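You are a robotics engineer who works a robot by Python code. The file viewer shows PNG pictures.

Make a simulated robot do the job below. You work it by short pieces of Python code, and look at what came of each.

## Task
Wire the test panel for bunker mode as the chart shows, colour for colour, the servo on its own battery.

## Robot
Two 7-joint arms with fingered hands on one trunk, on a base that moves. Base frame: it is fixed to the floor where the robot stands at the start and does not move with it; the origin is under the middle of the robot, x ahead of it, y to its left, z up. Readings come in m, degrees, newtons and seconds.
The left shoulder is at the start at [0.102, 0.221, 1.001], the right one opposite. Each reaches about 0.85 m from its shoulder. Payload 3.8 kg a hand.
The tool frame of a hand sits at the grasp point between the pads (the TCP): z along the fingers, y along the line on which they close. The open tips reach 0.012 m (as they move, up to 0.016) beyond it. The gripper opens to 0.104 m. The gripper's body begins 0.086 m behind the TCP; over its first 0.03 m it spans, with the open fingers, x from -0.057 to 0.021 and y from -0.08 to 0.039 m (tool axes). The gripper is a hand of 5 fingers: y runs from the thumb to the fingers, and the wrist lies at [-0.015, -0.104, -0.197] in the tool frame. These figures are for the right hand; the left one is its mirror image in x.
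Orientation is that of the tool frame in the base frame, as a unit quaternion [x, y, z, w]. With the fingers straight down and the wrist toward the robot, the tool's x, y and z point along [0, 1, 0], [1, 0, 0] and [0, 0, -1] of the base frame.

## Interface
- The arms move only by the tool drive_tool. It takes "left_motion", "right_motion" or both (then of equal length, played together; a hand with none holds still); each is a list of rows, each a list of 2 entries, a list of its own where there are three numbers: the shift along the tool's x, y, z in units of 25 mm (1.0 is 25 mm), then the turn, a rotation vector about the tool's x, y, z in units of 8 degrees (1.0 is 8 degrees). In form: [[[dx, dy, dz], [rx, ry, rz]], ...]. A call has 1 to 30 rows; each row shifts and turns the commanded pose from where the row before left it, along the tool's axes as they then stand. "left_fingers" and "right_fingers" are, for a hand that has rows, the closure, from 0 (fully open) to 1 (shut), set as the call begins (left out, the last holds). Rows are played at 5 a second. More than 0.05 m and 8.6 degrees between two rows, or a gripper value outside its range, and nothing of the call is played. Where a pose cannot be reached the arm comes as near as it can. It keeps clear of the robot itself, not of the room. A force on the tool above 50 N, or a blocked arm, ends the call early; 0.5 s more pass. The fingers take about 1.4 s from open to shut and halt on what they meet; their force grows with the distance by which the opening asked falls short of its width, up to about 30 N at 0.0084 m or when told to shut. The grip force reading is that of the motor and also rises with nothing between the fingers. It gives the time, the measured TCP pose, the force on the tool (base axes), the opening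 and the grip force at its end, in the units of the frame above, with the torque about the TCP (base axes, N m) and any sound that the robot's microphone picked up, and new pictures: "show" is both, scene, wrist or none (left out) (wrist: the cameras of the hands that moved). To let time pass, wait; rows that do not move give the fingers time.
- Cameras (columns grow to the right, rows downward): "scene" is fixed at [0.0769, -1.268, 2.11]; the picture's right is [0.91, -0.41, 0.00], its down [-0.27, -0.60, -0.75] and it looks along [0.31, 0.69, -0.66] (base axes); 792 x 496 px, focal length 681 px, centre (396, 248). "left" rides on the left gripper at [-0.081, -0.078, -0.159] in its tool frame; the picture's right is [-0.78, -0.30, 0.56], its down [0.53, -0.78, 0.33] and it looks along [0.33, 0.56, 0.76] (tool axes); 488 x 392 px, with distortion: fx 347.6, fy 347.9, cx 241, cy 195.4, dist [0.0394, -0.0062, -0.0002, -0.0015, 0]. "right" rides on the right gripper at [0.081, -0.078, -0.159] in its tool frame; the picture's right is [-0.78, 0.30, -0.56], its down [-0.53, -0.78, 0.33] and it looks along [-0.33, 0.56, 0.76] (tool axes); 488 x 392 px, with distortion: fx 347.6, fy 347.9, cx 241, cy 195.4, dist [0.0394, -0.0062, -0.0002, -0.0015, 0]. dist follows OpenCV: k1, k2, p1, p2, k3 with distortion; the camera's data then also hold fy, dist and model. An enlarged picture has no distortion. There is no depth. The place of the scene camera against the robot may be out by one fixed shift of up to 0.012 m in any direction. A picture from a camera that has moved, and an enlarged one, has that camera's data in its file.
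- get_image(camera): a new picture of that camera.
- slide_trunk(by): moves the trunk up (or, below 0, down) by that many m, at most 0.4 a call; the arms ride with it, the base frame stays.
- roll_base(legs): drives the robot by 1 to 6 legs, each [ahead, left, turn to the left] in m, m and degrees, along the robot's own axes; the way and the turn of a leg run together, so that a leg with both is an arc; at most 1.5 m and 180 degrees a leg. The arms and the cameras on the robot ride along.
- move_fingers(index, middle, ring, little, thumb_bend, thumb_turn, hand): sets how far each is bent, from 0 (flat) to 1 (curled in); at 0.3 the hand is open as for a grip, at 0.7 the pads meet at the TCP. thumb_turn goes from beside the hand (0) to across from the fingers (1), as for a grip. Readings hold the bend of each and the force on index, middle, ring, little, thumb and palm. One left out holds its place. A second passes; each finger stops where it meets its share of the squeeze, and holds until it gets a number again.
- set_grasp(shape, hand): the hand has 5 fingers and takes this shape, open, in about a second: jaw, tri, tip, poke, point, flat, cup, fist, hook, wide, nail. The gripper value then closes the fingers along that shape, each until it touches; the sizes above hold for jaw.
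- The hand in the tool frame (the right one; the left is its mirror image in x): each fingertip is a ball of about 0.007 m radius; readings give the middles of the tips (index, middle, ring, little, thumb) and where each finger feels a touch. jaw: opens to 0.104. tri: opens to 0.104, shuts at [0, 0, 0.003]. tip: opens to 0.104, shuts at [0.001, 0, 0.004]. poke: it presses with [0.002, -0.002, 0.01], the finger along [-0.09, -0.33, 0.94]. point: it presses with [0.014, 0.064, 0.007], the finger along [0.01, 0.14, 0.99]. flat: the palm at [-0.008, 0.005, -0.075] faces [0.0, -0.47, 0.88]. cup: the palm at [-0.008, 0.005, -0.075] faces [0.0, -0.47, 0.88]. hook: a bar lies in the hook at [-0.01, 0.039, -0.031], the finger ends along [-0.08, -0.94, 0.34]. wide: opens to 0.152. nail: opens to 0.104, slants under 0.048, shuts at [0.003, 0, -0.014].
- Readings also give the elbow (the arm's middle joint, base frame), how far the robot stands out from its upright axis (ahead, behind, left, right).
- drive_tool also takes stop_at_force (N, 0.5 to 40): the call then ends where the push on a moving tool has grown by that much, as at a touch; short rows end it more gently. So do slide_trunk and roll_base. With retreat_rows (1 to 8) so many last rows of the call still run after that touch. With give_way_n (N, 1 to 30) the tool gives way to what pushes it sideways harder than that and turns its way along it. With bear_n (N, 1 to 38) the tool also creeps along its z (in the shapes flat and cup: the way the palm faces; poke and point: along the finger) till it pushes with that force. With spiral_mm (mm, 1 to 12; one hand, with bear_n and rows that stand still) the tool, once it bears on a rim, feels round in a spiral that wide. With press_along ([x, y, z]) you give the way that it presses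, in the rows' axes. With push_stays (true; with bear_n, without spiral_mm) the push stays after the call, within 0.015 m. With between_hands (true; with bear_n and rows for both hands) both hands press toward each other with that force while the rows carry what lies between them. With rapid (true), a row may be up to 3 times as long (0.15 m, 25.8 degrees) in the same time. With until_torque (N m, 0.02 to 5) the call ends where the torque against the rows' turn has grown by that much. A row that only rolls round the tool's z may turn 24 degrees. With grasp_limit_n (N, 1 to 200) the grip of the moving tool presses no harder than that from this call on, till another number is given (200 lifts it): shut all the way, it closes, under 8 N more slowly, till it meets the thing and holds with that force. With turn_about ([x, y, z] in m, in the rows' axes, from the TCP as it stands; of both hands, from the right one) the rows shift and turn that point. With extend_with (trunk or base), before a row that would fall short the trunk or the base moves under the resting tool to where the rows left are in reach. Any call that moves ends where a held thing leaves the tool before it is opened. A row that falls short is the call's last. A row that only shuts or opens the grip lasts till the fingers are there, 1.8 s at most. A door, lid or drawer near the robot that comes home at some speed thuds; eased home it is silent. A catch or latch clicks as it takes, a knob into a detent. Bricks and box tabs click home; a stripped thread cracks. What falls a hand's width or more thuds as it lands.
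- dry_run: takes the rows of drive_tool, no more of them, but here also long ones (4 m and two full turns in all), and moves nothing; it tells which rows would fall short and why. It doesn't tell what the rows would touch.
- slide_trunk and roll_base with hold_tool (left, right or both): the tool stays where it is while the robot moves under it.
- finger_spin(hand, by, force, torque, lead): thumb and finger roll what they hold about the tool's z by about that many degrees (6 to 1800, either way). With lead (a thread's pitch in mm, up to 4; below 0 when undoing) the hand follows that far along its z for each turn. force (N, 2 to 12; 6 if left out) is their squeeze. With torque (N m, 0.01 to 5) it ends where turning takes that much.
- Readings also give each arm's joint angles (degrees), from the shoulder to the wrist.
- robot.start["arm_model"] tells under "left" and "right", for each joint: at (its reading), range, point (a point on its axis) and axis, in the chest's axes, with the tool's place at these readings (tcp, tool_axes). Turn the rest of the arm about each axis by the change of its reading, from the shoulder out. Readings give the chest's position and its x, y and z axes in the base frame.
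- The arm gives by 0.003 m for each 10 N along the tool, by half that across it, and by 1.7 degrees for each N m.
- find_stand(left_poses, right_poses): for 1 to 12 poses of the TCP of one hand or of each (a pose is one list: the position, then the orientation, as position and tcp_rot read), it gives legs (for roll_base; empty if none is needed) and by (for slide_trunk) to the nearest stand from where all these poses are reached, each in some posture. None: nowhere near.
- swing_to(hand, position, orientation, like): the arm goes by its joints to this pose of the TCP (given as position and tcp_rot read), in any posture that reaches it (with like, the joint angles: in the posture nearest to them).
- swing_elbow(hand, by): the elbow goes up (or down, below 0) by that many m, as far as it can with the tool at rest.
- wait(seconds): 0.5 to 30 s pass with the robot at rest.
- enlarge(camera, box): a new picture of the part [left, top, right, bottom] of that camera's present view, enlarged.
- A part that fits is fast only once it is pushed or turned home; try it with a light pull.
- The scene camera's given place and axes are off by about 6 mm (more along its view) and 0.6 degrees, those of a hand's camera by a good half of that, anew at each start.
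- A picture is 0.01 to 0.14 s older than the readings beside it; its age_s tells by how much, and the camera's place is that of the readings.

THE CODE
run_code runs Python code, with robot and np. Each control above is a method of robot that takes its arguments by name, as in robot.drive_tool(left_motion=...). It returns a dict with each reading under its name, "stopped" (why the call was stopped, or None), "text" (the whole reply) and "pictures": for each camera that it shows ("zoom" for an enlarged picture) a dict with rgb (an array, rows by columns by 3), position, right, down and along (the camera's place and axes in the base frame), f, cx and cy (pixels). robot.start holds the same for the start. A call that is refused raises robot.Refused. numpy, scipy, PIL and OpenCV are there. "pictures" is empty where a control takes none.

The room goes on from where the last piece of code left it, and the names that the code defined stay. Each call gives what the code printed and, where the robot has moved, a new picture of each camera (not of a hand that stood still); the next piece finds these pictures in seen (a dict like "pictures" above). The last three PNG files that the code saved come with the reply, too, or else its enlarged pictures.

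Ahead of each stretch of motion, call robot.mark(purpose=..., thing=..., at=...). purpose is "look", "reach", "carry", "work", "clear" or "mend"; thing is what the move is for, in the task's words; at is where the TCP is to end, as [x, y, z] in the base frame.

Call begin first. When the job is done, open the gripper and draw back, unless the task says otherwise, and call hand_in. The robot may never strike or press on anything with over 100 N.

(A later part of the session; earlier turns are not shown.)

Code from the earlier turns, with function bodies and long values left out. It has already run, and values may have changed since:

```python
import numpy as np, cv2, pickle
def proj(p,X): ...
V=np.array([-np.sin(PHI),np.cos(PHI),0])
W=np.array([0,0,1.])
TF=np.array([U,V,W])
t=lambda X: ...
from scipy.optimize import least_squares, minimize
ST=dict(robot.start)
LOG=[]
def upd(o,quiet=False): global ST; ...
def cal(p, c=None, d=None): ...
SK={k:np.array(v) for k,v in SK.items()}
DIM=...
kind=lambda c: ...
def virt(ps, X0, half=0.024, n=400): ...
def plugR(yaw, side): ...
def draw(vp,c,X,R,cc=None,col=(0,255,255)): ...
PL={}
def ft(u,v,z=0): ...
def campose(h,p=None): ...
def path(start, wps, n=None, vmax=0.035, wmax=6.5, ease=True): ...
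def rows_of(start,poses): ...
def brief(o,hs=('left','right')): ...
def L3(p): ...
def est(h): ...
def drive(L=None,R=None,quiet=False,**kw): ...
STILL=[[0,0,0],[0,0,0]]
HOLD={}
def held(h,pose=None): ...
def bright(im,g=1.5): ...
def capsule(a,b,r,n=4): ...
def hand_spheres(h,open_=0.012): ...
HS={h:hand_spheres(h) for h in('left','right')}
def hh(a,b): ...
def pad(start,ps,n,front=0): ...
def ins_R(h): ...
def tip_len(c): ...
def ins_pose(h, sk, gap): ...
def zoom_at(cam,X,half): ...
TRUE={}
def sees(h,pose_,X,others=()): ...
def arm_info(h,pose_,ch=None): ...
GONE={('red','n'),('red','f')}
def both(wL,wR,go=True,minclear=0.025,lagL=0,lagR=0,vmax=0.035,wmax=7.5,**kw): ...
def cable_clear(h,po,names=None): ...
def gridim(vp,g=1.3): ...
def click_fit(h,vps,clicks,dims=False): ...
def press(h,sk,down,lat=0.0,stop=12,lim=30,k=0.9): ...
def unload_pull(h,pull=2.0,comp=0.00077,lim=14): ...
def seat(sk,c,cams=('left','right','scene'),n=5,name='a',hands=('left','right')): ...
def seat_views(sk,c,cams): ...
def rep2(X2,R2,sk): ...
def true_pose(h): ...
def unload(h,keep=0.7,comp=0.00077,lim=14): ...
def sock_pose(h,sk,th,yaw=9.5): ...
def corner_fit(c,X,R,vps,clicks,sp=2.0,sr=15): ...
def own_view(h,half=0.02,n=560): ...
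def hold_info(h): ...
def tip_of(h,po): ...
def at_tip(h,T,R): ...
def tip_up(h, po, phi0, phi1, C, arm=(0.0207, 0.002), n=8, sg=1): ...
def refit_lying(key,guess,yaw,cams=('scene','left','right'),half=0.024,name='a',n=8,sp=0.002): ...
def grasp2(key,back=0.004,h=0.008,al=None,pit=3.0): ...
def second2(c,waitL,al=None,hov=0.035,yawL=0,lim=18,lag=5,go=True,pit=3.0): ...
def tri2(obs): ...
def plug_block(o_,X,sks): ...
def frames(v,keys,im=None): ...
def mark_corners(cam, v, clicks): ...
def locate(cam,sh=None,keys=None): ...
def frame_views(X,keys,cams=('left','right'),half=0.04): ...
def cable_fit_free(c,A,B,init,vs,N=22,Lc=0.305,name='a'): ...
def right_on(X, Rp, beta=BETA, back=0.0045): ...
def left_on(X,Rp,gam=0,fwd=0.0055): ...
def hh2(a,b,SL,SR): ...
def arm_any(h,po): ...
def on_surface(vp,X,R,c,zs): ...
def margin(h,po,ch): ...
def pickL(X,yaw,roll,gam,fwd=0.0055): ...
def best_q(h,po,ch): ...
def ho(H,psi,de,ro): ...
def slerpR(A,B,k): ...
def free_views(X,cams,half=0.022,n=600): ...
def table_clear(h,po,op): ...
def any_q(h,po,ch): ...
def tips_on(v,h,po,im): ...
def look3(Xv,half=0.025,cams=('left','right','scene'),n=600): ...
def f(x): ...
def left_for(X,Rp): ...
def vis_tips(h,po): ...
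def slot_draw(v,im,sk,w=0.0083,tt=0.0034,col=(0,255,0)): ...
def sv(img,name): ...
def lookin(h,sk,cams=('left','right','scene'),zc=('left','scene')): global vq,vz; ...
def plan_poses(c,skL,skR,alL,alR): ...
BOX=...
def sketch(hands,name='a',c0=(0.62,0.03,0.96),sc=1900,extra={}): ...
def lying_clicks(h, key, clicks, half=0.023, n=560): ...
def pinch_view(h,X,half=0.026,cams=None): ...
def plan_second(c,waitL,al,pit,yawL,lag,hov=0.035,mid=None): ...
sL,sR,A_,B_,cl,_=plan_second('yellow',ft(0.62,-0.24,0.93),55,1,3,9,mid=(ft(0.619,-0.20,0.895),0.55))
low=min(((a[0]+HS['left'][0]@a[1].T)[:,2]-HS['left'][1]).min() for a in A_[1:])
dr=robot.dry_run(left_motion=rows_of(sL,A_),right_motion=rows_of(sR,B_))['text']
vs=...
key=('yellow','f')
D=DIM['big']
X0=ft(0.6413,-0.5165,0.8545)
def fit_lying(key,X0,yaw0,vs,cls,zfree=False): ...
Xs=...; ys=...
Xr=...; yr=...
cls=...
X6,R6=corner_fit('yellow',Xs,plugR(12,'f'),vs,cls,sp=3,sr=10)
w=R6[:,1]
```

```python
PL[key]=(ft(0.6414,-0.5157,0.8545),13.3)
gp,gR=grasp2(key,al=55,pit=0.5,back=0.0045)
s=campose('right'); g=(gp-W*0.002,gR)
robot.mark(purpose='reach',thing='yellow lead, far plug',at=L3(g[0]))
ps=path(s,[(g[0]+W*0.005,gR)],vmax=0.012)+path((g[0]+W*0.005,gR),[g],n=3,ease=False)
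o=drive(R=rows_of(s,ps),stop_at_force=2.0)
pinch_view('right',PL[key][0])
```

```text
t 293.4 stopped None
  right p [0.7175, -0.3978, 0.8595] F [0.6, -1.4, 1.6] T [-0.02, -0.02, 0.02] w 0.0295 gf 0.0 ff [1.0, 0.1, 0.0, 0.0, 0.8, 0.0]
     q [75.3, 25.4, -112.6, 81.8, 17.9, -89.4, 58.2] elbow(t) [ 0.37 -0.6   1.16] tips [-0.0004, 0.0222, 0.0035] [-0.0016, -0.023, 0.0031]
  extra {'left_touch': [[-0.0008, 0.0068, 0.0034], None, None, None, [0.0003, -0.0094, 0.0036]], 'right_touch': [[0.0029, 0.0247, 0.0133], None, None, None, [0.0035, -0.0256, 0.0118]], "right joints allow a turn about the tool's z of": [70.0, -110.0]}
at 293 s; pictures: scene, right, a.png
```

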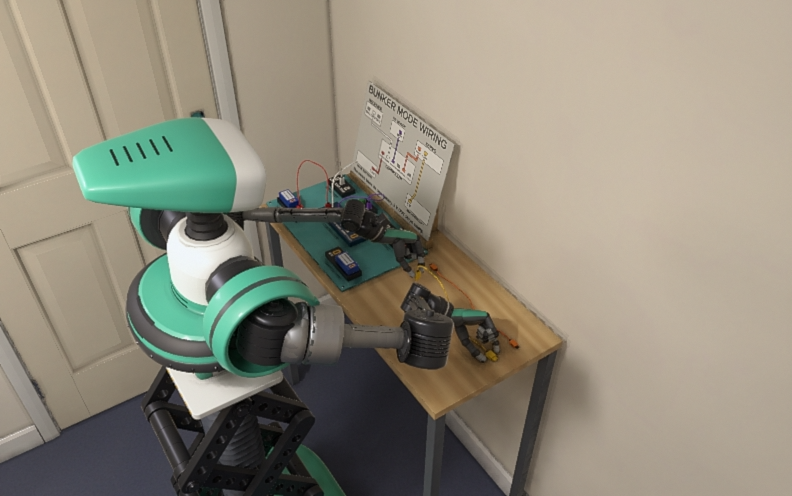

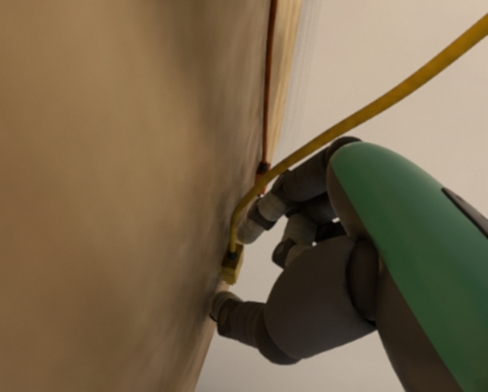

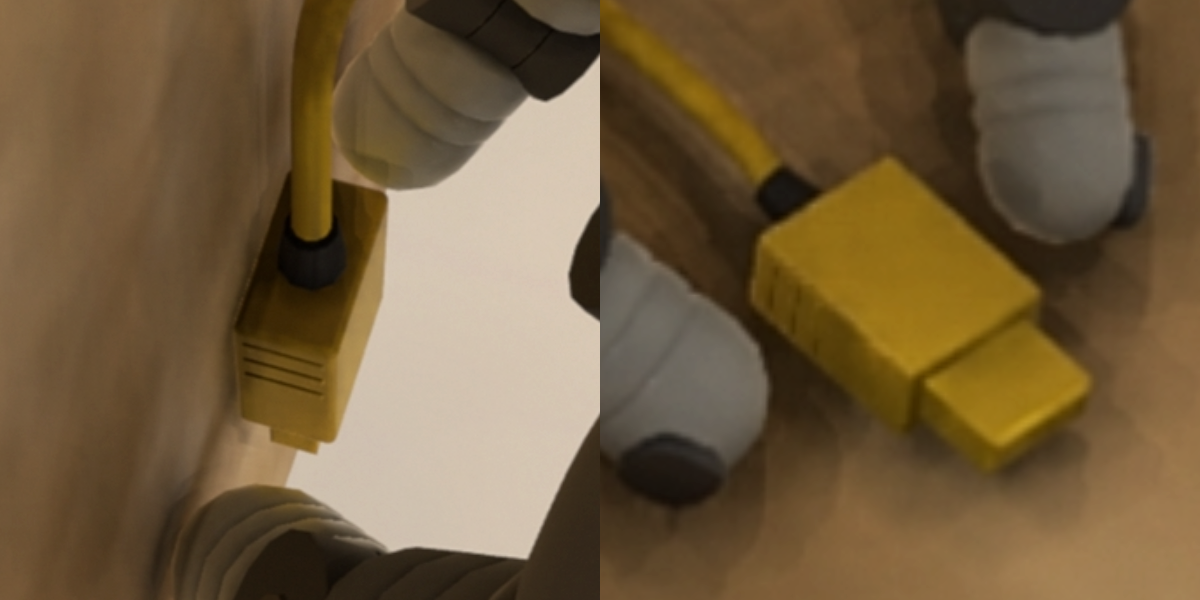

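```python
o=drive(L=[STILL]*6,R=[STILL]*6,right_fingers=1.0,left_fingers=1.0,grasp_limit_n=12)
print(o['right_bend'],o['left_bend'])
pinch_view('right',PL[key][0])
```

```text
t 296.0 stopped None
  left p [0.6491, -0.1319, 0.928] F [-0.5, -0.5, -0.5] T [-0.02, -0.01, 0.02] w 0.0066 gf 5.4 ff [6.4, 0.1, 0.1, 0.0, 6.3, 0.0]
     q [34.3, 36.0, -46.8, 103.4, 34.9, -51.3, 66.1] elbow(t) [0.26 0.1  1.05] tips [-0.0012, 0.0118, 0.0049] [0.0011, -0.0133, 0.0026]
  right p [0.7172, -0.3967, 0.8594] F [0.1, -1.2, 3.9] T [-0.06, -0.06, 0.02] w 0.0112 gf 12.3 ff [14.2, 0.0, 0.1, 0.0, 11.1, 0.1]
     q [75.3, 25.3, -112.5, 81.6, 17.8, -89.4, 58.2] elbow(t) [ 0.37 -0.6   1.16] tips [0.0011, 0.0116, 0.004] [-0.0004, -0.0144, 0.0032]
  extra {'left_mean force': [-0.02, -0.12, -0.19], 'left_touch': [[-0.0013, 0.0061, 0.0056], None, None, None, [-0.0004, -0.009, 0.0042]], 'right_mean force': [0.44, 0.01, 2.7], 'right_touch': [[0.002, 0.0076, 0.0055], None, None, None, [0.0002, -0.0091, 0.0031]], "left joints allow a turn about the tool's z of": [30.0, -150.0], "right joints allow a turn about the tool's z of": [70.0, -110.0]}
[0.66, 1.0, 1.0, 1.0, 0.65, 1.0] [0.64, 1.0, 1.0, 1.0, 0.67, 1.0]
at 296 s; pictures: scene, right, a.png
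```

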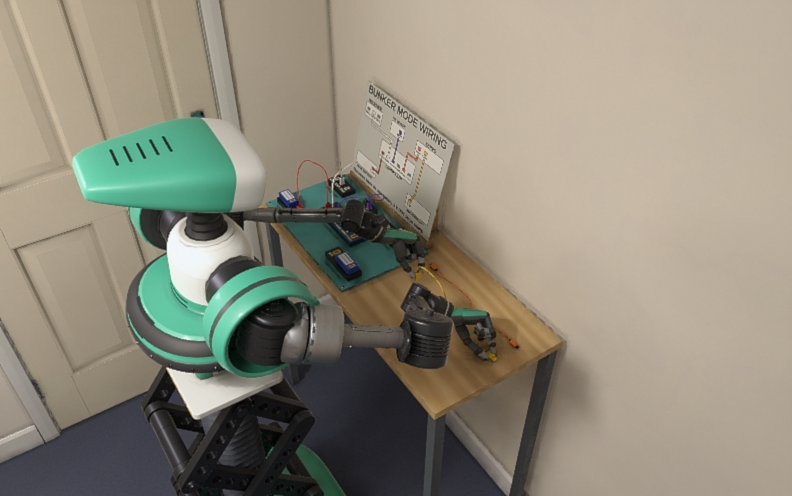

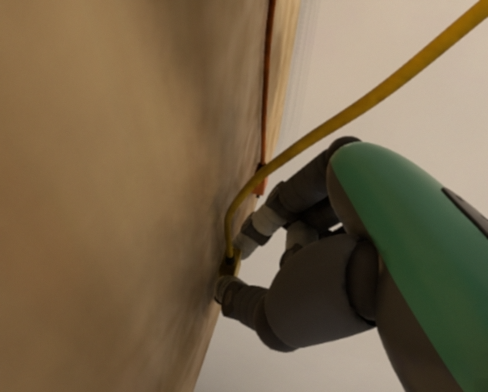

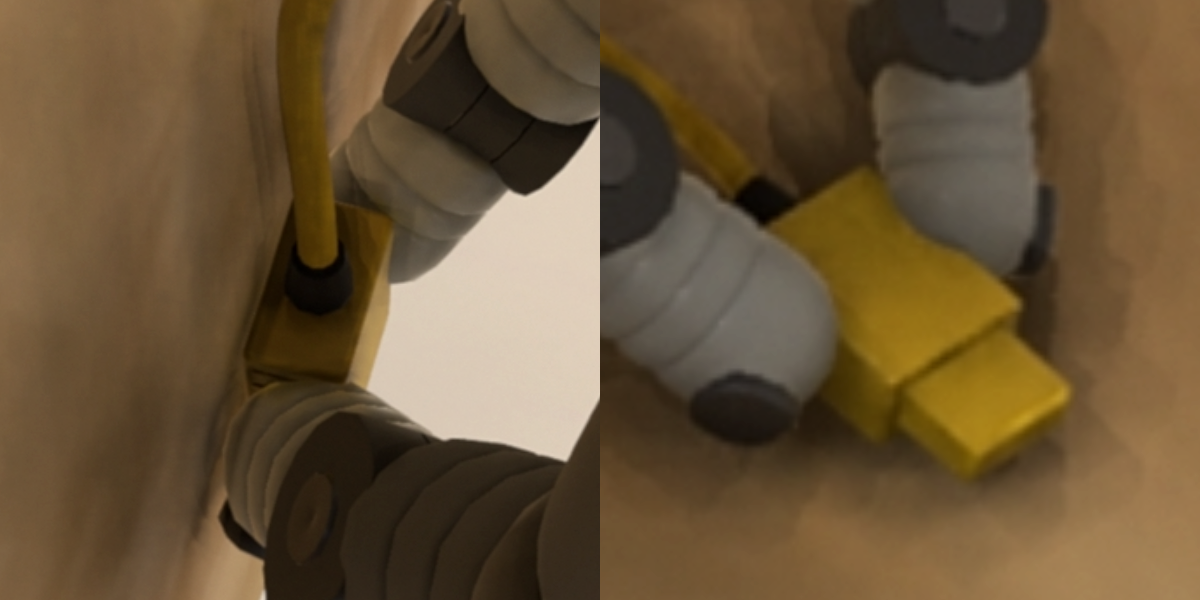

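```python
c,X,R=held('left'); pinch_view('left',X,half=0.022,cams=('left','scene','right'))
print(ST['text'][:1500])
```

```text
clock: 0.0
left_position: [0.4865, 0.0938, 1.1152]
left_tcp_rot: [0.707, 0.707, 0.0, 0.0]
left_ft_force: [0.1, 0.2, -0.7]
left_ft_torque: [-0.01, -0.03, 0.03]
left_gripper_width: 0.1039
left_finger_force: 0.1
left_shape: jaw
left_bend: [0.3, 0.3, 0.3, 0.3, 0.3, 0.97]
left_finger forces: [0.0, 0.1, 0.0, 0.0, 0.1, 0.1]
left_fingertips: [[-0.0058, 0.0578, 0.0029], [0.0109, 0.0592, 0.004], [0.0276, 0.0601, 0.0], [0.0433, 0.0578, -0.0193], [0.0005, -0.0589, 0.0018]]
left_joint angles: [129.9, 34.0, -57.7, 103.0, 81.3, -115.2, 63.3]
left_elbow: [0.3356, 0.362, 1.1083]
right_position: [0.4617, -0.3807, 1.1248]
right_tcp_rot: [0.707, 0.707, 0.0, 0.0]
right_ft_force: [0.5, -0.3, -0.1]
right_ft_torque: [-0.03, -0.04, -0.04]
right_gripper_width: 0.1039
right_finger_force: 0.1
right_shape: jaw
right_bend: [0.3, 0.3, 0.3, 0.3, 0.3, 0.97]
right_finger forces: [0.1, 0.0, 0.0, 0.0, 0.0, 0.0]
right_fingertips: [[0.0064, 0.0582, 0.0023], [-0.011, 0.0588, 0.0044], [-0.0276, 0.0595, 0.0003], [-0.043, 0.0572, -0.019], [0.0004, -0.059, 0.0016]]
right_joint angles: [29.7, 113.5, 29.4, 99.5, 110.9, -87.7, 20.2]
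right_elbow: [0.105, -0.4857, 1.1326]
trunk travel left (down, up): [-0.1, 0.356]
robot x, y, heading: [0.0002, 0.0017, 0.2]
stands out: [0.563, 0.316, 0.44, 0.556]
chest position: [0.0644, -0.0007, 1.0143]
chest axes: [[0.9459, 0.0, -0.3246], [0.0, 1.0, 0.0001], [0.3246, -0.0001, 0.9459]]
at 296 s; pictures: a.png
```

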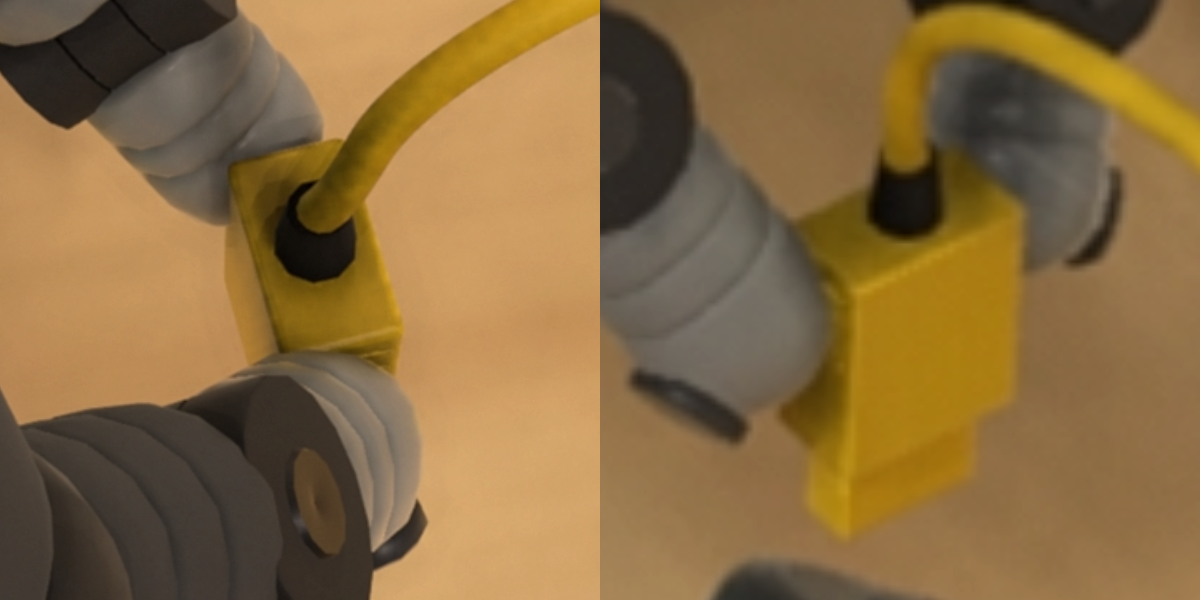

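```python
def views_at(X,half,cams,n=600):
    out=[]
    for cam in cams:
        z=zoom_at(cam,X,half)
        if z is not None: v=virt([cal(z)],X,half,n); v['cam']=cam; out.append(v)
    return out
vs=views_at(X,0.022,('left','scene'))
TRUE['left']=campose('left')
cl=[{'T++':(230,165),'T+-':(338,139),'T--':(402,322)},{'T--':(255,292),'T+-':(424,208),'B--':(255,468),'B+-':(417,400),'N--':(247,540),'N+-':(372,470)}]
cl=[{k:np.array(v,float) for k,v in d_.items()} for d_ in cl]
X2,R2,D=click_fit('left',vs,cl)
p_,R_=TRUE['left']; HOLD['left'].update(p=R_.T@(X2-p_),R=R_.T@R2); print(HOLD['left']['p']); hold_info('left')
for i in (0,4): print('tip in plug',(HOLD['left']['R'].T@(np.array(ST['left_fingertips'][i])-HOLD['left']['p'])*1e3).round(1))
for i in (0,4): print('touch in plug',(HOLD['left']['R'].T@(np.array(ST['left_touch'][i])-HOLD['left']['p'])*1e3).round(1))
sv(np.hstack([bright(draw(v,'yellow',X2,R2),1.2) for v in vs]),'a')
```

```text
click rms mm 0.41 
[ 0.0004 -0.0028  0.01  ]
left axis from tool z 36.9 deg, toward y 0.2; width skew x -1.9 z 1.2; pinch in plug (mm) [-5.3 -1.7  3.6]
tip in plug [ -4.9 -14.6   2.4]
tip in plug [-5.5 10.6  4.6]
touch in plug [-4.5 -8.9  1.6]
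touch in plug [-5.1  6.3  2.6]
at 296 s; pictures: a.png
```

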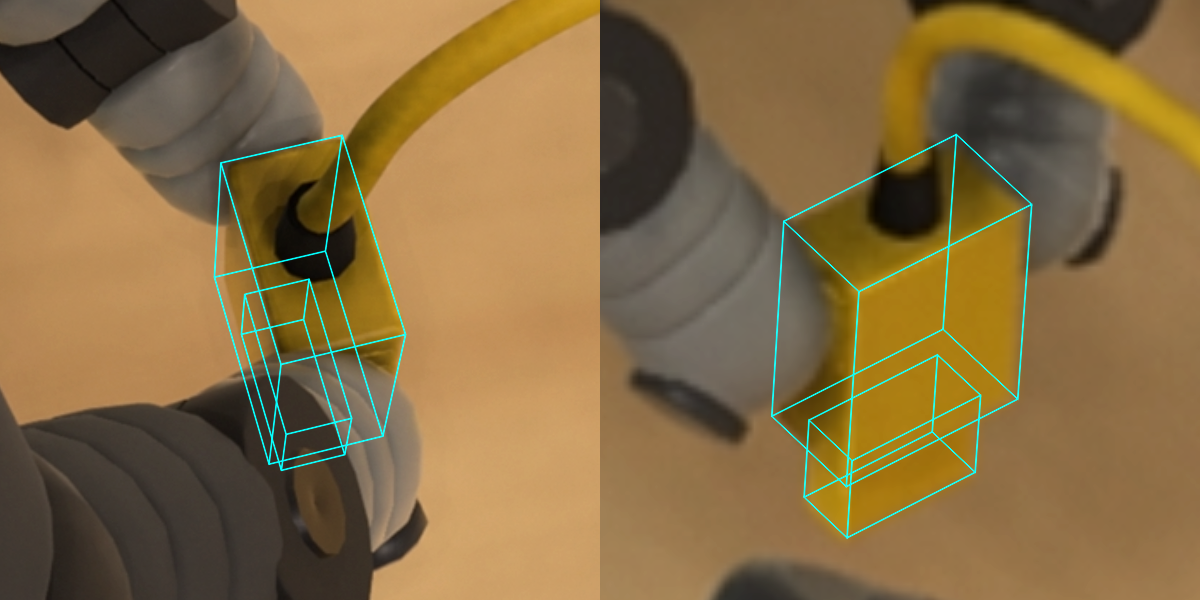

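```python
robot.mark(purpose='reach',thing='yellow lead, far plug',at=L3(est('right')[0]))
o=upd(robot.move_fingers(hand='right',ring=0.1,little=0.1),True); brief(o); print(o['right_bend'],o['right_fingertips'],o.get('right_shape'))
pinch_view('right',PL[key][0])
```

```text
t 297.3 stopped None
  left p [0.649, -0.132, 0.9282] F [0.4, 0.2, 0.1] T [0.02, -0.01, 0.05] w 0.0066 gf 5.2 ff [6.4, 0.0, 0.1, 0.0, 6.3, 0.0]
     q [34.3, 36.0, -46.8, 103.4, 34.9, -51.4, 66.1] elbow(t) [0.26 0.1  1.05] tips [-0.0012, 0.0118, 0.0049] [0.0011, -0.0133, 0.0026]
  right p [0.7167, -0.3964, 0.8592] F [-0.3, -0.5, 3.5] T [-0.06, -0.03, -0.01] w 0.0107 gf 12.0 ff [13.3, 0.0, 0.0, 0.0, 10.9, 0.1]
     q [75.3, 25.3, -112.5, 81.7, 17.9, -89.4, 58.2] elbow(t) [ 0.37 -0.6   1.16] tips [0.0011, 0.012, 0.0038] [-0.0004, -0.0144, 0.0032]
  extra {'left_mean force': [-0.14, 0.0, -0.12], 'left_touch': [[-0.0015, 0.0071, 0.005], None, None, None, [0.0006, -0.0087, 0.0038]], 'right_mean force': [-0.38, -0.15, 3.05], 'right_touch': [[0.0013, 0.0086, 0.0068], None, None, None, [0.0005, -0.0098, 0.0036]]}
[0.65, 1.0, 0.92, 0.94, 0.65, 1.0] [[0.0011, 0.012, 0.0038], [-0.0082, -0.0021, -0.0588], [-0.0265, -0.0047, -0.0507], [-0.0363, -0.0067, -0.0582], [-0.0004, -0.0144, 0.0032]] fingers
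at 297 s; pictures: scene, a.png
```

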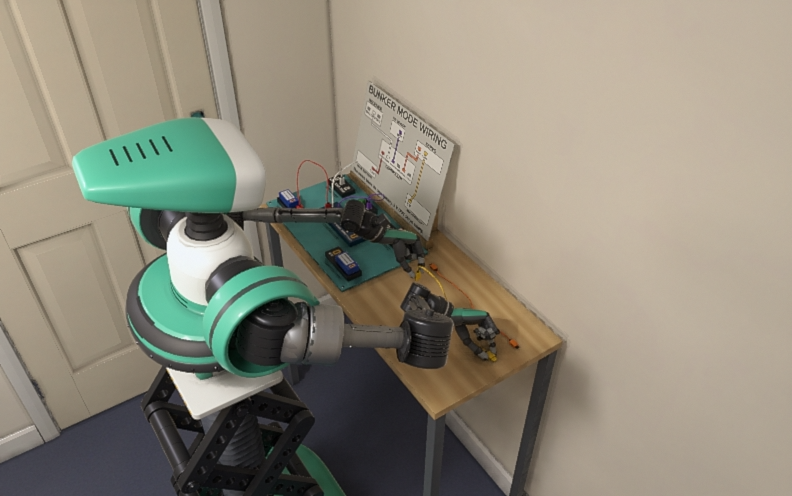

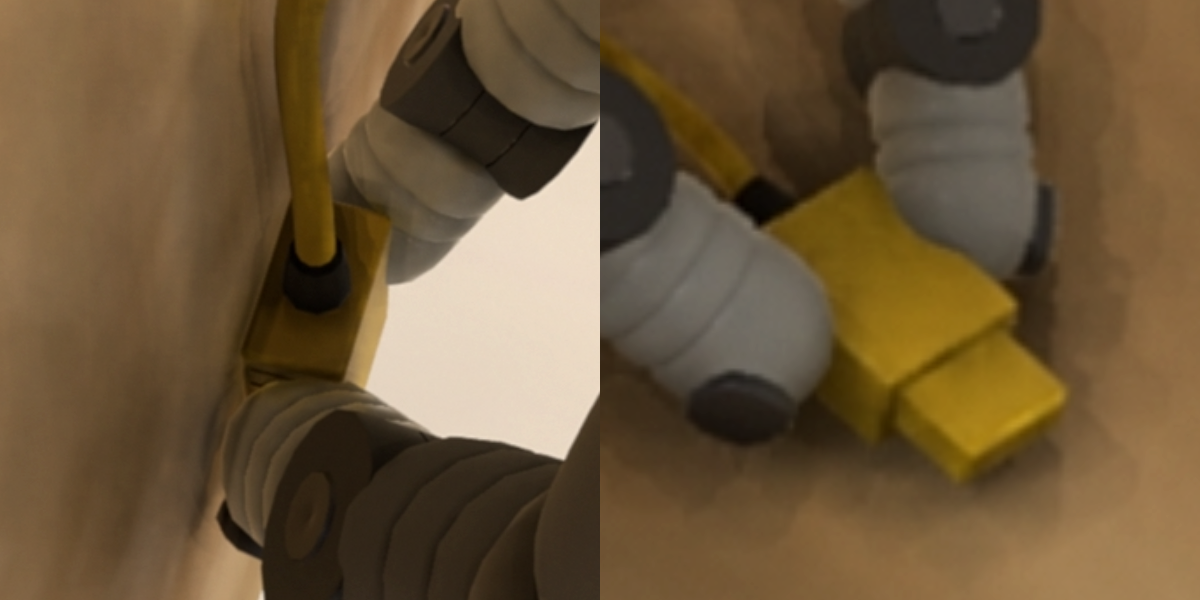

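```python
p_,R_=campose('right'); Xp=X6+ft(-0.0012,0,-0.0003)
HOLD['right']=dict(c='yellow',p=R_.T@(Xp-p_),R=R_.T@R6); GONE.add(key); print(HOLD['right']['p']); hold_info('right')
sL=est('left'); sR=est('right'); RL=ins_R('left'); RRi=ins_R('right')
wL=[(ft(0.621,-0.20,0.932),slerpR(sL[1],RL,0.5)),(ft(0.622,-0.085,0.925),RL)]
wR=[(sR[0]+W*0.02+V*0.012,sR[1]),(ft(0.625,-0.42,0.915),slerpR(sR[1],RRi,0.45)),(ft(0.605,-0.33,0.94),slerpR(sR[1],RRi,0.9)),(ft(0.595,-0.27,0.945),RRi)]
def preview(wL,wR,lagL=0,lagR=0,vmax=0.035,wmax=7.5):
    sL=est('left'); sR=est('right')
    pl=path(sL,wL,vmax=vmax,wmax=wmax) if wL else [sL]; pr=path(sR,wR,vmax=vmax,wmax=wmax) if wR else [sR]; n=max(len(pl)+lagL,len(pr)+lagR)
    if wL: pl=path(sL,wL,n=n-lagL,vmax=vmax,wmax=wmax)
    if wR: pr=path(sR,wR,n=n-lagR,vmax=vmax,wmax=wmax)
    A=pad(sL,pl,n,lagL); B=pad(sR,pr,n,lagR); r3=lambda x:round(float(x),3)
    print('clear',[r3(hh(a,b)) for a,b in zip(A,B)]); print('apart',[r3(np.linalg.norm(a[0]-b[0])) for a,b in zip(A,B)])
    print('L cab',[r3(cable_clear('left',a)) for a in A]); print('R cab',[r3(cable_clear('right',a)) for a in B])
    print('L box',[r3(box_clear('left',a)) for a in A]); print('R box',[r3(box_clear('right',a)) for a in B])
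    return A,B
BOX['horn']=((0.672,0.70),(-0.10,-0.06),(0.912,0.926)); BOX['holder']=((0.483,0.529),(-0.115,0.01),(0.858,0.877)); BOX['table']=((0.435,0.843),(-0.6,0.4),(0.8,0.85))
def box_clear(h,po,names=None,S=None):
    S=S or HS[h]; C=po[0]+S[0]@po[1].T; r=S[1]
    if h in HOLD:
        c,X,R=held(h,po); C=np.vstack([C,X,X+R[:,0]*(tip_len(c)-0.005)]); r=np.r_[r,0.008,0.005]
    C=C@TF.T; m=9
    for k,b in BOX.items():
        if names and k not in names: continue
        lo=np.array([a[0] for a in b]); hi=np.array([a[1] for a in b]); m=min(m,(np.linalg.norm(np.maximum(0,np.maximum(lo-C,C-hi)),axis=1)-r).min())
    return m
A_,B_=preview(wL,wR,lagL=3)
both(wL,wR,go=False,lagL=3)
```

```text
[ 0.0022 -0.0025  0.0071]
right axis from tool z -28.9 deg, toward y -0.3; width skew x -0.4 z 0.1; pinch in plug (mm) [-2.   1.5  3.6]
clear [0.075, 0.066, 0.058, 0.059, 0.068, 0.082, 0.095, 0.096, 0.103, 0.116, 0.132, 0.15, 0.17, 0.178, 0.173, 0.167, 0.165]
apart [0.278, 0.268, 0.256, 0.244, 0.236, 0.233, 0.231, 0.23, 0.227, 0.224, 0.222, 0.219, 0.217, 0.207, 0.196, 0.19, 0.188]
L cab [0.169, 0.169, 0.169, 0.167, 0.159, 0.147, 0.134, 0.12, 0.106, 0.093, 0.08, 0.067, 0.054, 0.041, 0.03, 0.023, 0.021]
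R cab [0.357, 0.348, 0.338, 0.329, 0.324, 0.323, 0.326, 0.332, 0.338, 0.346, 0.354, 0.363, 0.36, 0.335, 0.313, 0.299, 0.295]
L box [0.052, 0.052, 0.052, 0.052, 0.053, 0.054, 0.047, 0.039, 0.032, 0.026, 0.02, 0.018, 0.016, 0.016, 0.015, 0.015, 0.015]
R box [0.001, 0.013, 0.02, 0.025, 0.03, 0.034, 0.039, 0.044, 0.047, 0.051, 0.055, 0.06, 0.064, 0.068, 0.07, 0.071, 0.072]
17 rows; hands clear 0.058; apart 0.188..0.278; chart 0.097 0.160; every row is in reach
NOT MOVED
at 297 s; pictures: scene
```

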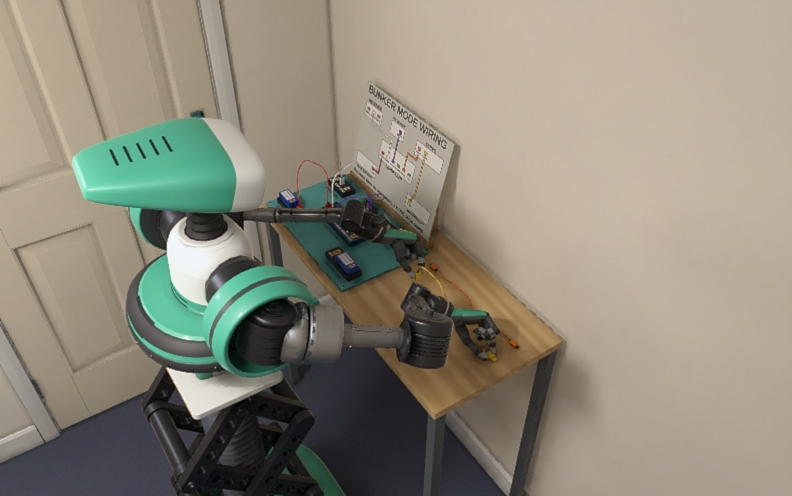

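```python
robot.mark(purpose='carry',thing='yellow lead, near plug to servo POWER',at=L3(wL[-1][0]))
o=both(wL,wR,lagL=3)
print(o['right_bend'],o['right_fingertips'],o['left_bend'])
```

```text
17 rows; hands clear 0.058; apart 0.188..0.278; chart 0.097 0.160; every row is in reach
t 301.2 stopped None
  left p [0.6295, 0.0177, 0.9235] F [-0.5, -0.2, -0.2] T [0.0, -0.02, 0.0] w 0.0066 gf 5.7 ff [6.4, 0.0, 0.0, 0.1, 6.4, 0.1]
     q [31.0, 56.4, -41.1, 98.9, 68.8, -37.8, 39.4] elbow(t) [0.21 0.18 1.11] tips [-0.0012, 0.0118, 0.0049] [0.0011, -0.0133, 0.0026]
  right p [0.632, -0.1676, 0.9451] F [0.0, 0.2, 0.7] T [0.0, -0.02, 0.0] w 0.0107 gf 9.8 ff [10.2, 0.0, 0.1, 0.0, 10.2, 0.0]
     q [65.6, 40.6, -82.7, 106.8, 36.4, -49.2, 88.4] elbow(t) [ 0.33 -0.67  1.14] tips [0.0016, 0.012, 0.0051] [-0.0006, -0.0143, 0.0021]
  extra {'left_touch': [[-0.0006, 0.0071, 0.0053], None, None, None, [-0.0005, -0.0085, 0.0042]], 'right_touch': [[0.0004, 0.0082, 0.0042], None, None, None, [-0.0001, -0.0082, 0.0032]], "left joints allow a turn about the tool's z of": [110.0, -160.0], "right joints allow a turn about the tool's z of": [130.0, -40.0]}
[0.65, 1.0, 0.9, 0.92, 0.65, 1.0] [[0.0016, 0.012, 0.0051], [-0.0082, -0.0021, -0.0588], [-0.0274, -0.0038, -0.0468], [-0.0346, -0.0055, -0.0558], [-0.0006, -0.0143, 0.0021]] [0.64, 1.0, 1.0, 1.0, 0.67, 1.0]
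at 301 s; pictures: scene, right, left
```

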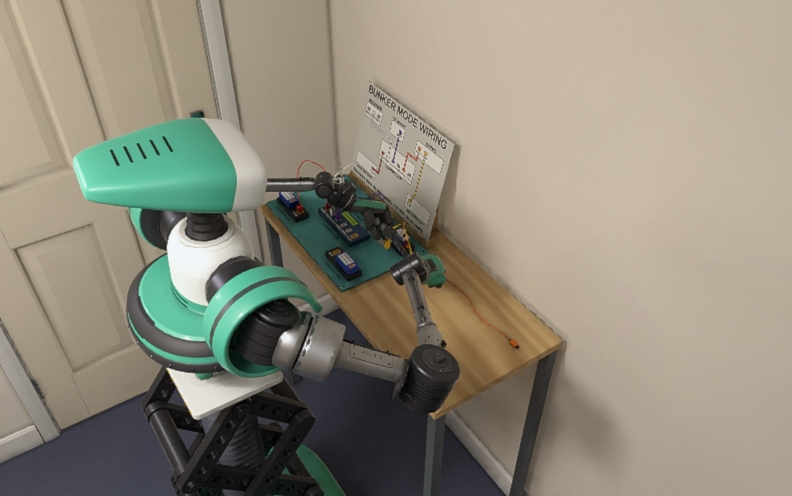

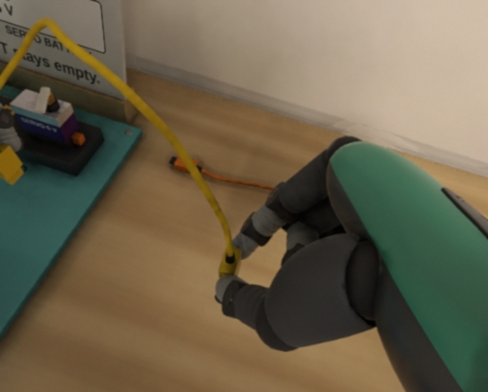

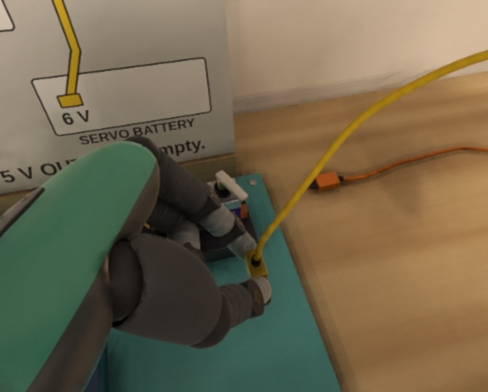

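```python
for l in LOG[-3:]:
    print([x for x in l['text'].split('\n') if x.startswith('right') or ':' not in x or x.startswith('stopped')]); print()
for i,l in enumerate(LOG):
    if l.get('right_shape')=='fingers' or l.get('left_shape')=='fingers': print(i,l['clock'],l['left_shape'],l['left_bend'],l['right_shape'],l['right_bend'])
```

```text
['right_position: [0.7172, -0.3967, 0.8594]', 'right_tcp_rot: [0.55, 0.694, -0.283, 0.368]', 'right_ft_force: [0.1, -1.2, 3.9]', 'right_mean force: [0.44, 0.01, 2.7]', 'right_ft_torque: [-0.06, -0.06, 0.02]', 'right_gripper_width: 0.0112', 'right_finger_force: 12.3', 'right_shape: tip', 'right_bend: [0.66, 1.0, 1.0, 1.0, 0.65, 1.0]', 'right_finger forces: [14.2, 0.0, 0.1, 0.0, 11.1, 0.1]', 'right_fingertips: [[0.0011, 0.0116, 0.004], [-0.0076, -0.0032, -0.058], [-0.0249, -0.0056, -0.0638], [-0.0366, -0.0063, -0.0699], [-0.0004, -0.0144, 0.0032]]', 'right_touch: [[0.002, 0.0076, 0.0055], -, -, -, [0.0002, -0.0091, 0.0031]]', 'right_joint angles: [75.3, 25.3, -112.5, 81.6, 17.8, -89.4, 58.2]', 'right_elbow: [0.4685, -0.5285, 1.1612]', "right joints allow a turn about the tool's z of: [70.0, -110.0]"]

['right_position: [0.7167, -0.3964, 0.8592]', 'right_tcp_rot: [0.55, 0.695, -0.283, 0.367]', 'right_ft_force: [-0.3, -0.5, 3.5]', 'right_mean force: [-0.38, -0.15, 3.05]', 'right_ft_torque: [-0.06, -0.03, -0.01]', 'right_gripper_width: 0.0107', 'right_finger_force: 12.0', 'right_shape: fingers', 'right_bend: [0.65, 1.0, 0.92, 0.94, 0.65, 1.0]', 'right_finger forces: [13.3, 0.0, 0.0, 0.0, 10.9, 0.1]', 'right_fingertips: [[0.0011, 0.012, 0.0038], [-0.0082, -0.0021, -0.0588], [-0.0265, -0.0047, -0.0507], [-0.0363, -0.0067, -0.0582], [-0.0004, -0.0144, 0.0032]]', 'right_touch: [[0.0013, 0.0086, 0.0068], -, -, -, [0.0005, -0.0098, 0.0036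]]', 'right_joint angles: [75.3, 25.3, -112.5, 81.7, 17.9, -89.4, 58.2]', 'right_elbow: [0.4685, -0.5285, 1.1612]']

['right_position: [0.632, -0.1676, 0.9451]', 'right_tcp_rot: [0.623, 0.741, 0.162, -0.192]', 'right_ft_force: [0.0, 0.2, 0.7]', 'right_ft_torque: [0.0, -0.02, 0.0]', 'right_gripper_width: 0.0107', 'right_finger_force: 9.8', 'right_shape: fingers', 'right_bend: [0.65, 1.0, 0.9, 0.92, 0.65, 1.0]', 'right_finger forces: [10.2, 0.0, 0.1, 0.0, 10.2, 0.0]', 'right_fingertips: [[0.0016, 0.012, 0.0051], [-0.0082, -0.0021, -0.0588], [-0.0274, -0.0038, -0.0468], [-0.0346, -0.0055, -0.0558], [-0.0006, -0.0143, 0.0021]]', 'right_touch: [[0.0004, 0.0082, 0.0042], -, -, -, [-0.0001, -0.0082, 0.0032]]', 'right_joint angles: [65.6, 40.6, -82.7, 106.8, 36.4, -49.2, 88.4]', 'right_elbow: [0.4376, -0.6018, 1.1428]', "right joints allow a turn about the tool's z of: [130.0, -40.0]"]

98 214.7 fingers [0.59, 1.0, 1.0, 1.0, 0.57, 1.0] tip [0.67, 1.0, 1.0, 1.0, 0.67, 1.0]
99 216.5 fingers [0.57, 1.0, 1.0, 1.0, 0.56, 1.0] tip [0.67, 1.0, 1.0, 1.0, 0.67, 1.0]
100 219.8 fingers [0.57, 1.0, 1.0, 1.0, 0.56, 1.0] tip [0.67, 1.0, 1.0, 1.0, 0.67, 1.0]
101 220.7 fingers [0.57, 1.0, 1.0, 1.0, 0.56, 1.0] tip [0.67, 1.0, 1.0, 1.0, 0.67, 1.0]
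102 222.9 fingers [0.57, 1.0, 1.0, 1.0, 0.56, 1.0] tip [0.67, 1.0, 1.0, 1.0, 0.66, 1.0]
103 224.1 fingers [0.57, 1.0, 1.0, 1.0, 0.56, 1.0] tip [0.68, 0.93, 0.95, 0.96, 0.7, 1.0]
133 297.3 tip [0.64, 1.0, 1.0, 1.0, 0.67, 1.0] fingers [0.65, 1.0, 0.92, 0.94, 0.65, 1.0]
134 301.2 tip [0.64, 1.0, 1.0, 1.0, 0.67, 1.0] fingers [0.65, 1.0, 0.9, 0.92, 0.65, 1.0]
at 301 s; pictures: none, as the robot has not moved
```

```python
pR=est('right')[0]
z=zoom_at('scene',pR+ft(0,-0.03,0.02),0.06); z2=robot.enlarge(camera='right',box=[190,150,390,330])['pictures']['zoom']
sv(np.hstack([bright(z['rgb'],1.3),bright(cv2.resize(z2['rgb'],(int(z2['rgb'].shape[1]*496/z2['rgb'].shape[0]),496)),1.6)]),'a')
```

```text
at 301 s; pictures: a.png
```

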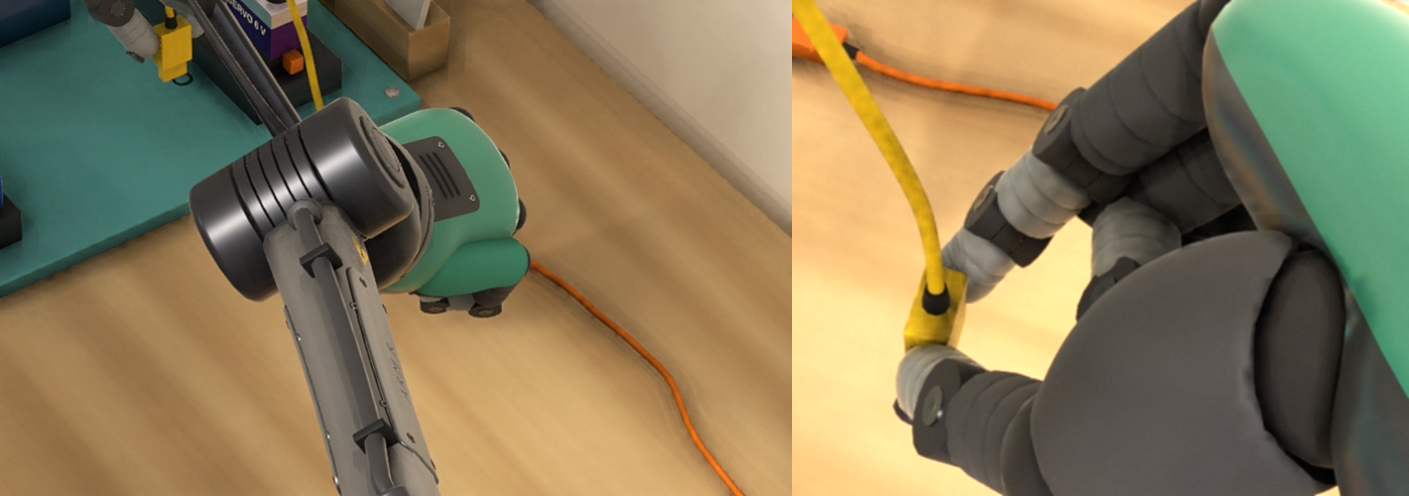

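```python
o=upd(robot.move_fingers(hand='right',ring=0.1,little=0.1),True); print(o['clock'],o['right_bend'],o['right_fingertips'],o['right_finger forces'],o['right_finger_force'])
```

```text
302.5 [0.65, 1.0, 0.82, 0.85, 0.65, 1.0] [[0.0016, 0.012, 0.0051], [-0.0082, -0.0021, -0.0588], [-0.0265, 0.0022, -0.0341], [-0.039, -0.0034, -0.0446], [-0.0006, -0.0143, 0.0021]] [10.2, 0.0, 0.1, 0.0, 10.2, 0.0] 10.0
at 303 s; pictures: scene
```

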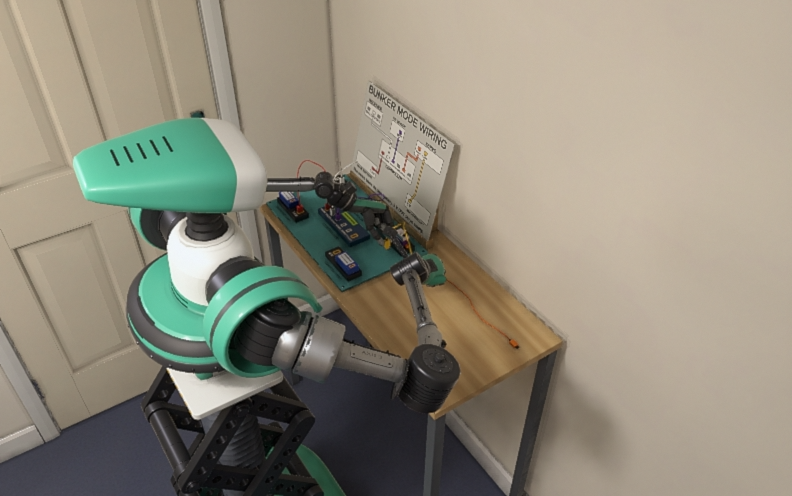

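```python
for i in range(6):
    o=upd(robot.move_fingers(hand='right',ring=0.3,little=0.3),True); print(o['clock'],o['right_bend'],o['right_fingertips'][2:4],o['right_finger forces'])
    if max(o['right_bend'][2:4])<0.44 or o['right_finger forces'][0]<6 or max(o['right_finger forces'][1:4])>1.0: break
```

```text
303.7 [0.65, 1.0, 0.74, 0.77, 0.65, 1.0] [[-0.0267, 0.0144, -0.0218], [-0.0391, 0.0069, -0.0349]] [10.2, 0.1, 0.1, 0.1, 10.2, 0.0]
304.9 [0.65, 1.0, 0.62, 0.73, 0.65, 1.0] [[-0.0272, 0.0254, -0.0144], [-0.0397, 0.0126, -0.0285]] [10.2, 0.0, 0.0, 0.1, 10.3, 0.1]
306.0 [0.65, 1.0, 0.54, 0.71, 0.65, 1.0] [[-0.0269, 0.032, -0.0084], [-0.0382, 0.0175, -0.0247]] [10.2, 0.1, 0.0, 0.0, 10.2, 0.0]
307.2 [0.65, 1.0, 0.48, 0.67, 0.65, 1.0] [[-0.0271, 0.0384, -0.0038], [-0.038, 0.0199, -0.0223]] [10.3, 0.0, 0.0, 0.0, 10.3, 0.1]
308.3 [0.64, 1.0, 0.41, 0.62, 0.65, 1.0] [[-0.027, 0.0457, -0.0008], [-0.0384, 0.0244, -0.019]] [10.0, 0.1, 0.2, 0.1, 9.9, 0.0]
309.3 [0.64, 1.0, 0.35, 0.56, 0.64, 1.0] [[-0.0265, 0.0535, 0.0003], [-0.0382, 0.0294, -0.0163]] [9.9, 0.0, 0.1, 0.0, 9.9, 0.0]
at 309 s; pictures: scene
```

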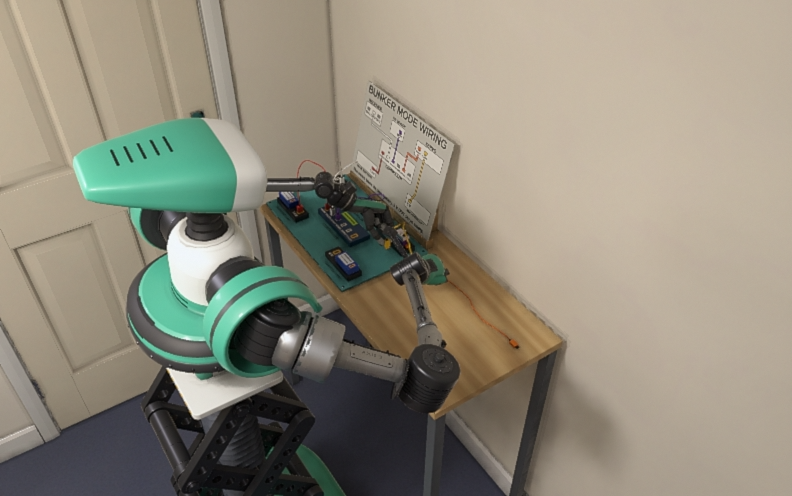

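```python
gL=ins_pose('left','SPOW',0.006); print(t(gL[0]).round(4))
HS0=dict(HS)
def spread_model():
    X,r=hand_spheres('right',0.012); keep=np.ones(len(X),bool)
    ex=[]
    for mcp,pip,tip in (((-0.028,0.026,-0.076),(-0.028,0.052,-0.04),ST['right_fingertips'][2]),((-0.046,0.018,-0.078),(-0.043,0.035,-0.045),ST['right_fingertips'][3])):
        ex+=capsule(mcp,pip,0.009)+capsule(pip,tuple(tip),0.008)
    keep=~((X[:,0]<-0.02)&(X[:,2]>-0.08))
    X=np.vstack([np.array([e[0] for e in ex]),X[keep]]); r=np.r_[[e[1] for e in ex],r[keep]]; return X,r
HS['right']=spread_model(); print(HS0['right'][0][:1],HS['right'][0].shape)
for u,v,z in [(0.598,-0.205,0.945),(0.60,-0.18,0.945),(0.60,-0.16,0.95),(0.58,-0.17,0.95),(0.62,-0.18,0.95),(0.58,-0.15,0.95)]:
    po=(ft(u,v,z),ins_R('right')); print(u,v,z,'sees %.3f'%sees('right',po,SK['SPOW']+W*0.008,[('left',gL)])[0],'hh %.3f'%hh(gL,po),'box %.3f'%box_clear('right',po),'d %.3f'%np.linalg.norm(po[0]-gL[0]),arm_info('right',po)[0].round())
```

```text
[ 0.6893 -0.02    0.9092]
[[0.    0.013 0.004]] (59, 3)
0.598 -0.205 0.945 sees 0.024 hh 0.178 box 0.072 d 0.209 44.0
0.6 -0.18 0.945 sees 0.022 hh 0.155 box 0.072 d 0.187 47.0
0.6 -0.16 0.95 sees 0.020 hh 0.138 box 0.077 d 0.171 44.0
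0.58 -0.17 0.95 sees 0.021 hh 0.155 box 0.077 d 0.190 44.0
0.62 -0.18 0.95 sees 0.022 hh 0.149 box 0.077 d 0.179 46.0
0.58 -0.15 0.95 sees 0.020 hh 0.139 box 0.069 d 0.175 43.0
at 309 s; pictures: none, as the robot has not moved
```

```python
RL=ins_R('left')
wL=[(ft(0.634,-0.045,0.922),RL),(ft(0.672,-0.026,0.916),RL),gL]; wR=[(ft(0.595,-0.19,0.945),ins_R('right'))]
A_,B_=preview(wL,wR,vmax=0.012)
robot.mark(purpose='carry',thing='yellow lead, near plug to servo POWER',at=L3(gL[0]))
o=both(wL,wR,vmax=0.012,stop_at_force=4)
```

```text
clear [0.164, 0.166, 0.168, 0.17, 0.173, 0.171, 0.169, 0.168, 0.167, 0.166, 0.166, 0.166]
apart [0.188, 0.19, 0.192, 0.195, 0.198, 0.197, 0.196, 0.196, 0.197, 0.197, 0.197, 0.198]
L cab [0.02, 0.013, 0.003, -0.007, -0.009, -0.014, -0.006, -0.004, -0.003, -0.007, -0.011, -0.011]
R cab [0.294, 0.288, 0.281, 0.272, 0.264, 0.256, 0.248, 0.24, 0.232, 0.224, 0.219, 0.217]
L box [0.012, 0.012, 0.013, 0.014, 0.018, 0.016, 0.013, 0.014, 0.013, 0.009, 0.007, 0.006]
R box [0.072, 0.072, 0.072, 0.072, 0.072, 0.072, 0.072, 0.072, 0.072, 0.072, 0.072, 0.072]
12 rows; hands clear 0.164; apart 0.188..0.198; chart 0.026 0.186; every row is in reach
t 314.3 stopped None
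  left p [0.6824, 0.0941, 0.91] F [1.0, -0.5, -0.1] T [-0.01, -0.01, 0.0] w 0.0078 gf 5.5 ff [6.2, 0.0, 0.1, 0.0, 6.3, 0.0]
     q [38.6, 48.0, -38.5, 74.6, 85.9, -42.4, 12.9] elbow(t) [0.25 0.15 1.09] tips [-0.001, 0.0121, 0.0047] [0.0017, -0.0144, 0.0029]
  right p [0.6188, -0.0879, 0.9448] F [-0.4, -0.5, 0.3] T [0.0, 0.01, 0.03] w 0.0108 gf 10.2 ff [10.0, 0.1, 0.0, 0.1, 9.7, 0.0]
     q [65.8, 26.3, -83.0, 99.2, 31.5, -55.0, 92.9] elbow(t) [ 0.37 -0.6   1.13] tips [0.0015, 0.0117, 0.0053] [0.0, -0.0127, 0.0017]
  extra {'left_touch': [[-0.0016, 0.0072, 0.0043], None, None, None, [0.0003, -0.0093, 0.0026]], 'right_touch': [[0.0006, 0.0086, 0.0044], None, None, None, [-0.0002, -0.008, 0.0024]], "left joints allow a turn about the tool's z of": [50.0, -110.0], "right joints allow a turn about the tool's z of": [130.0, -150.0]}
at 314 s; pictures: scene, right, left
```

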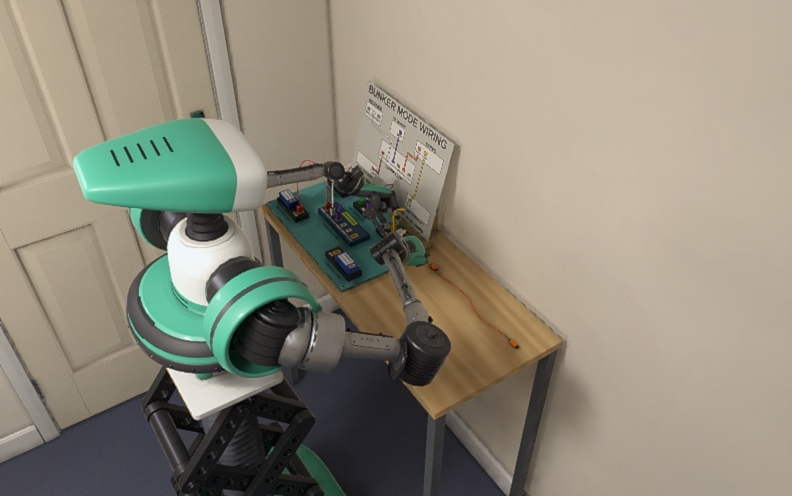

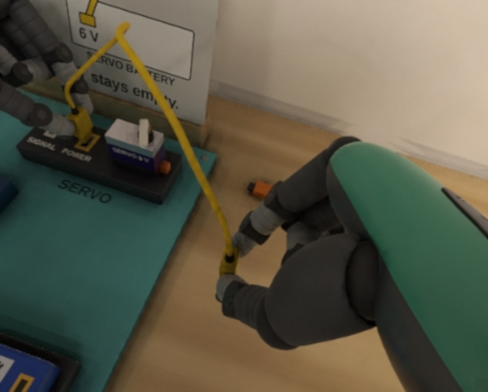

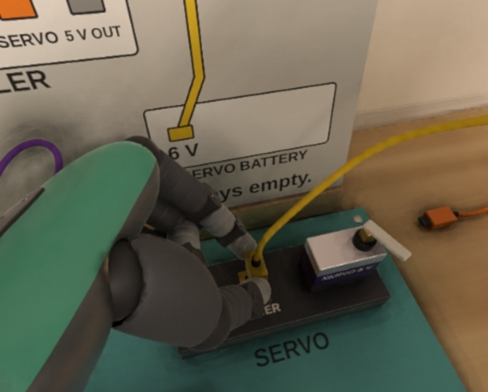

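```python
SKIP={'SPOW','SIG'}
vq=look3(SK['SPOW']+W*0.012,0.024,n=600)
sv(np.hstack([gridim(v) for v in vq]),'a')
```

```text
left NOT located
right NOT located
at 314 s; pictures: a.png
```

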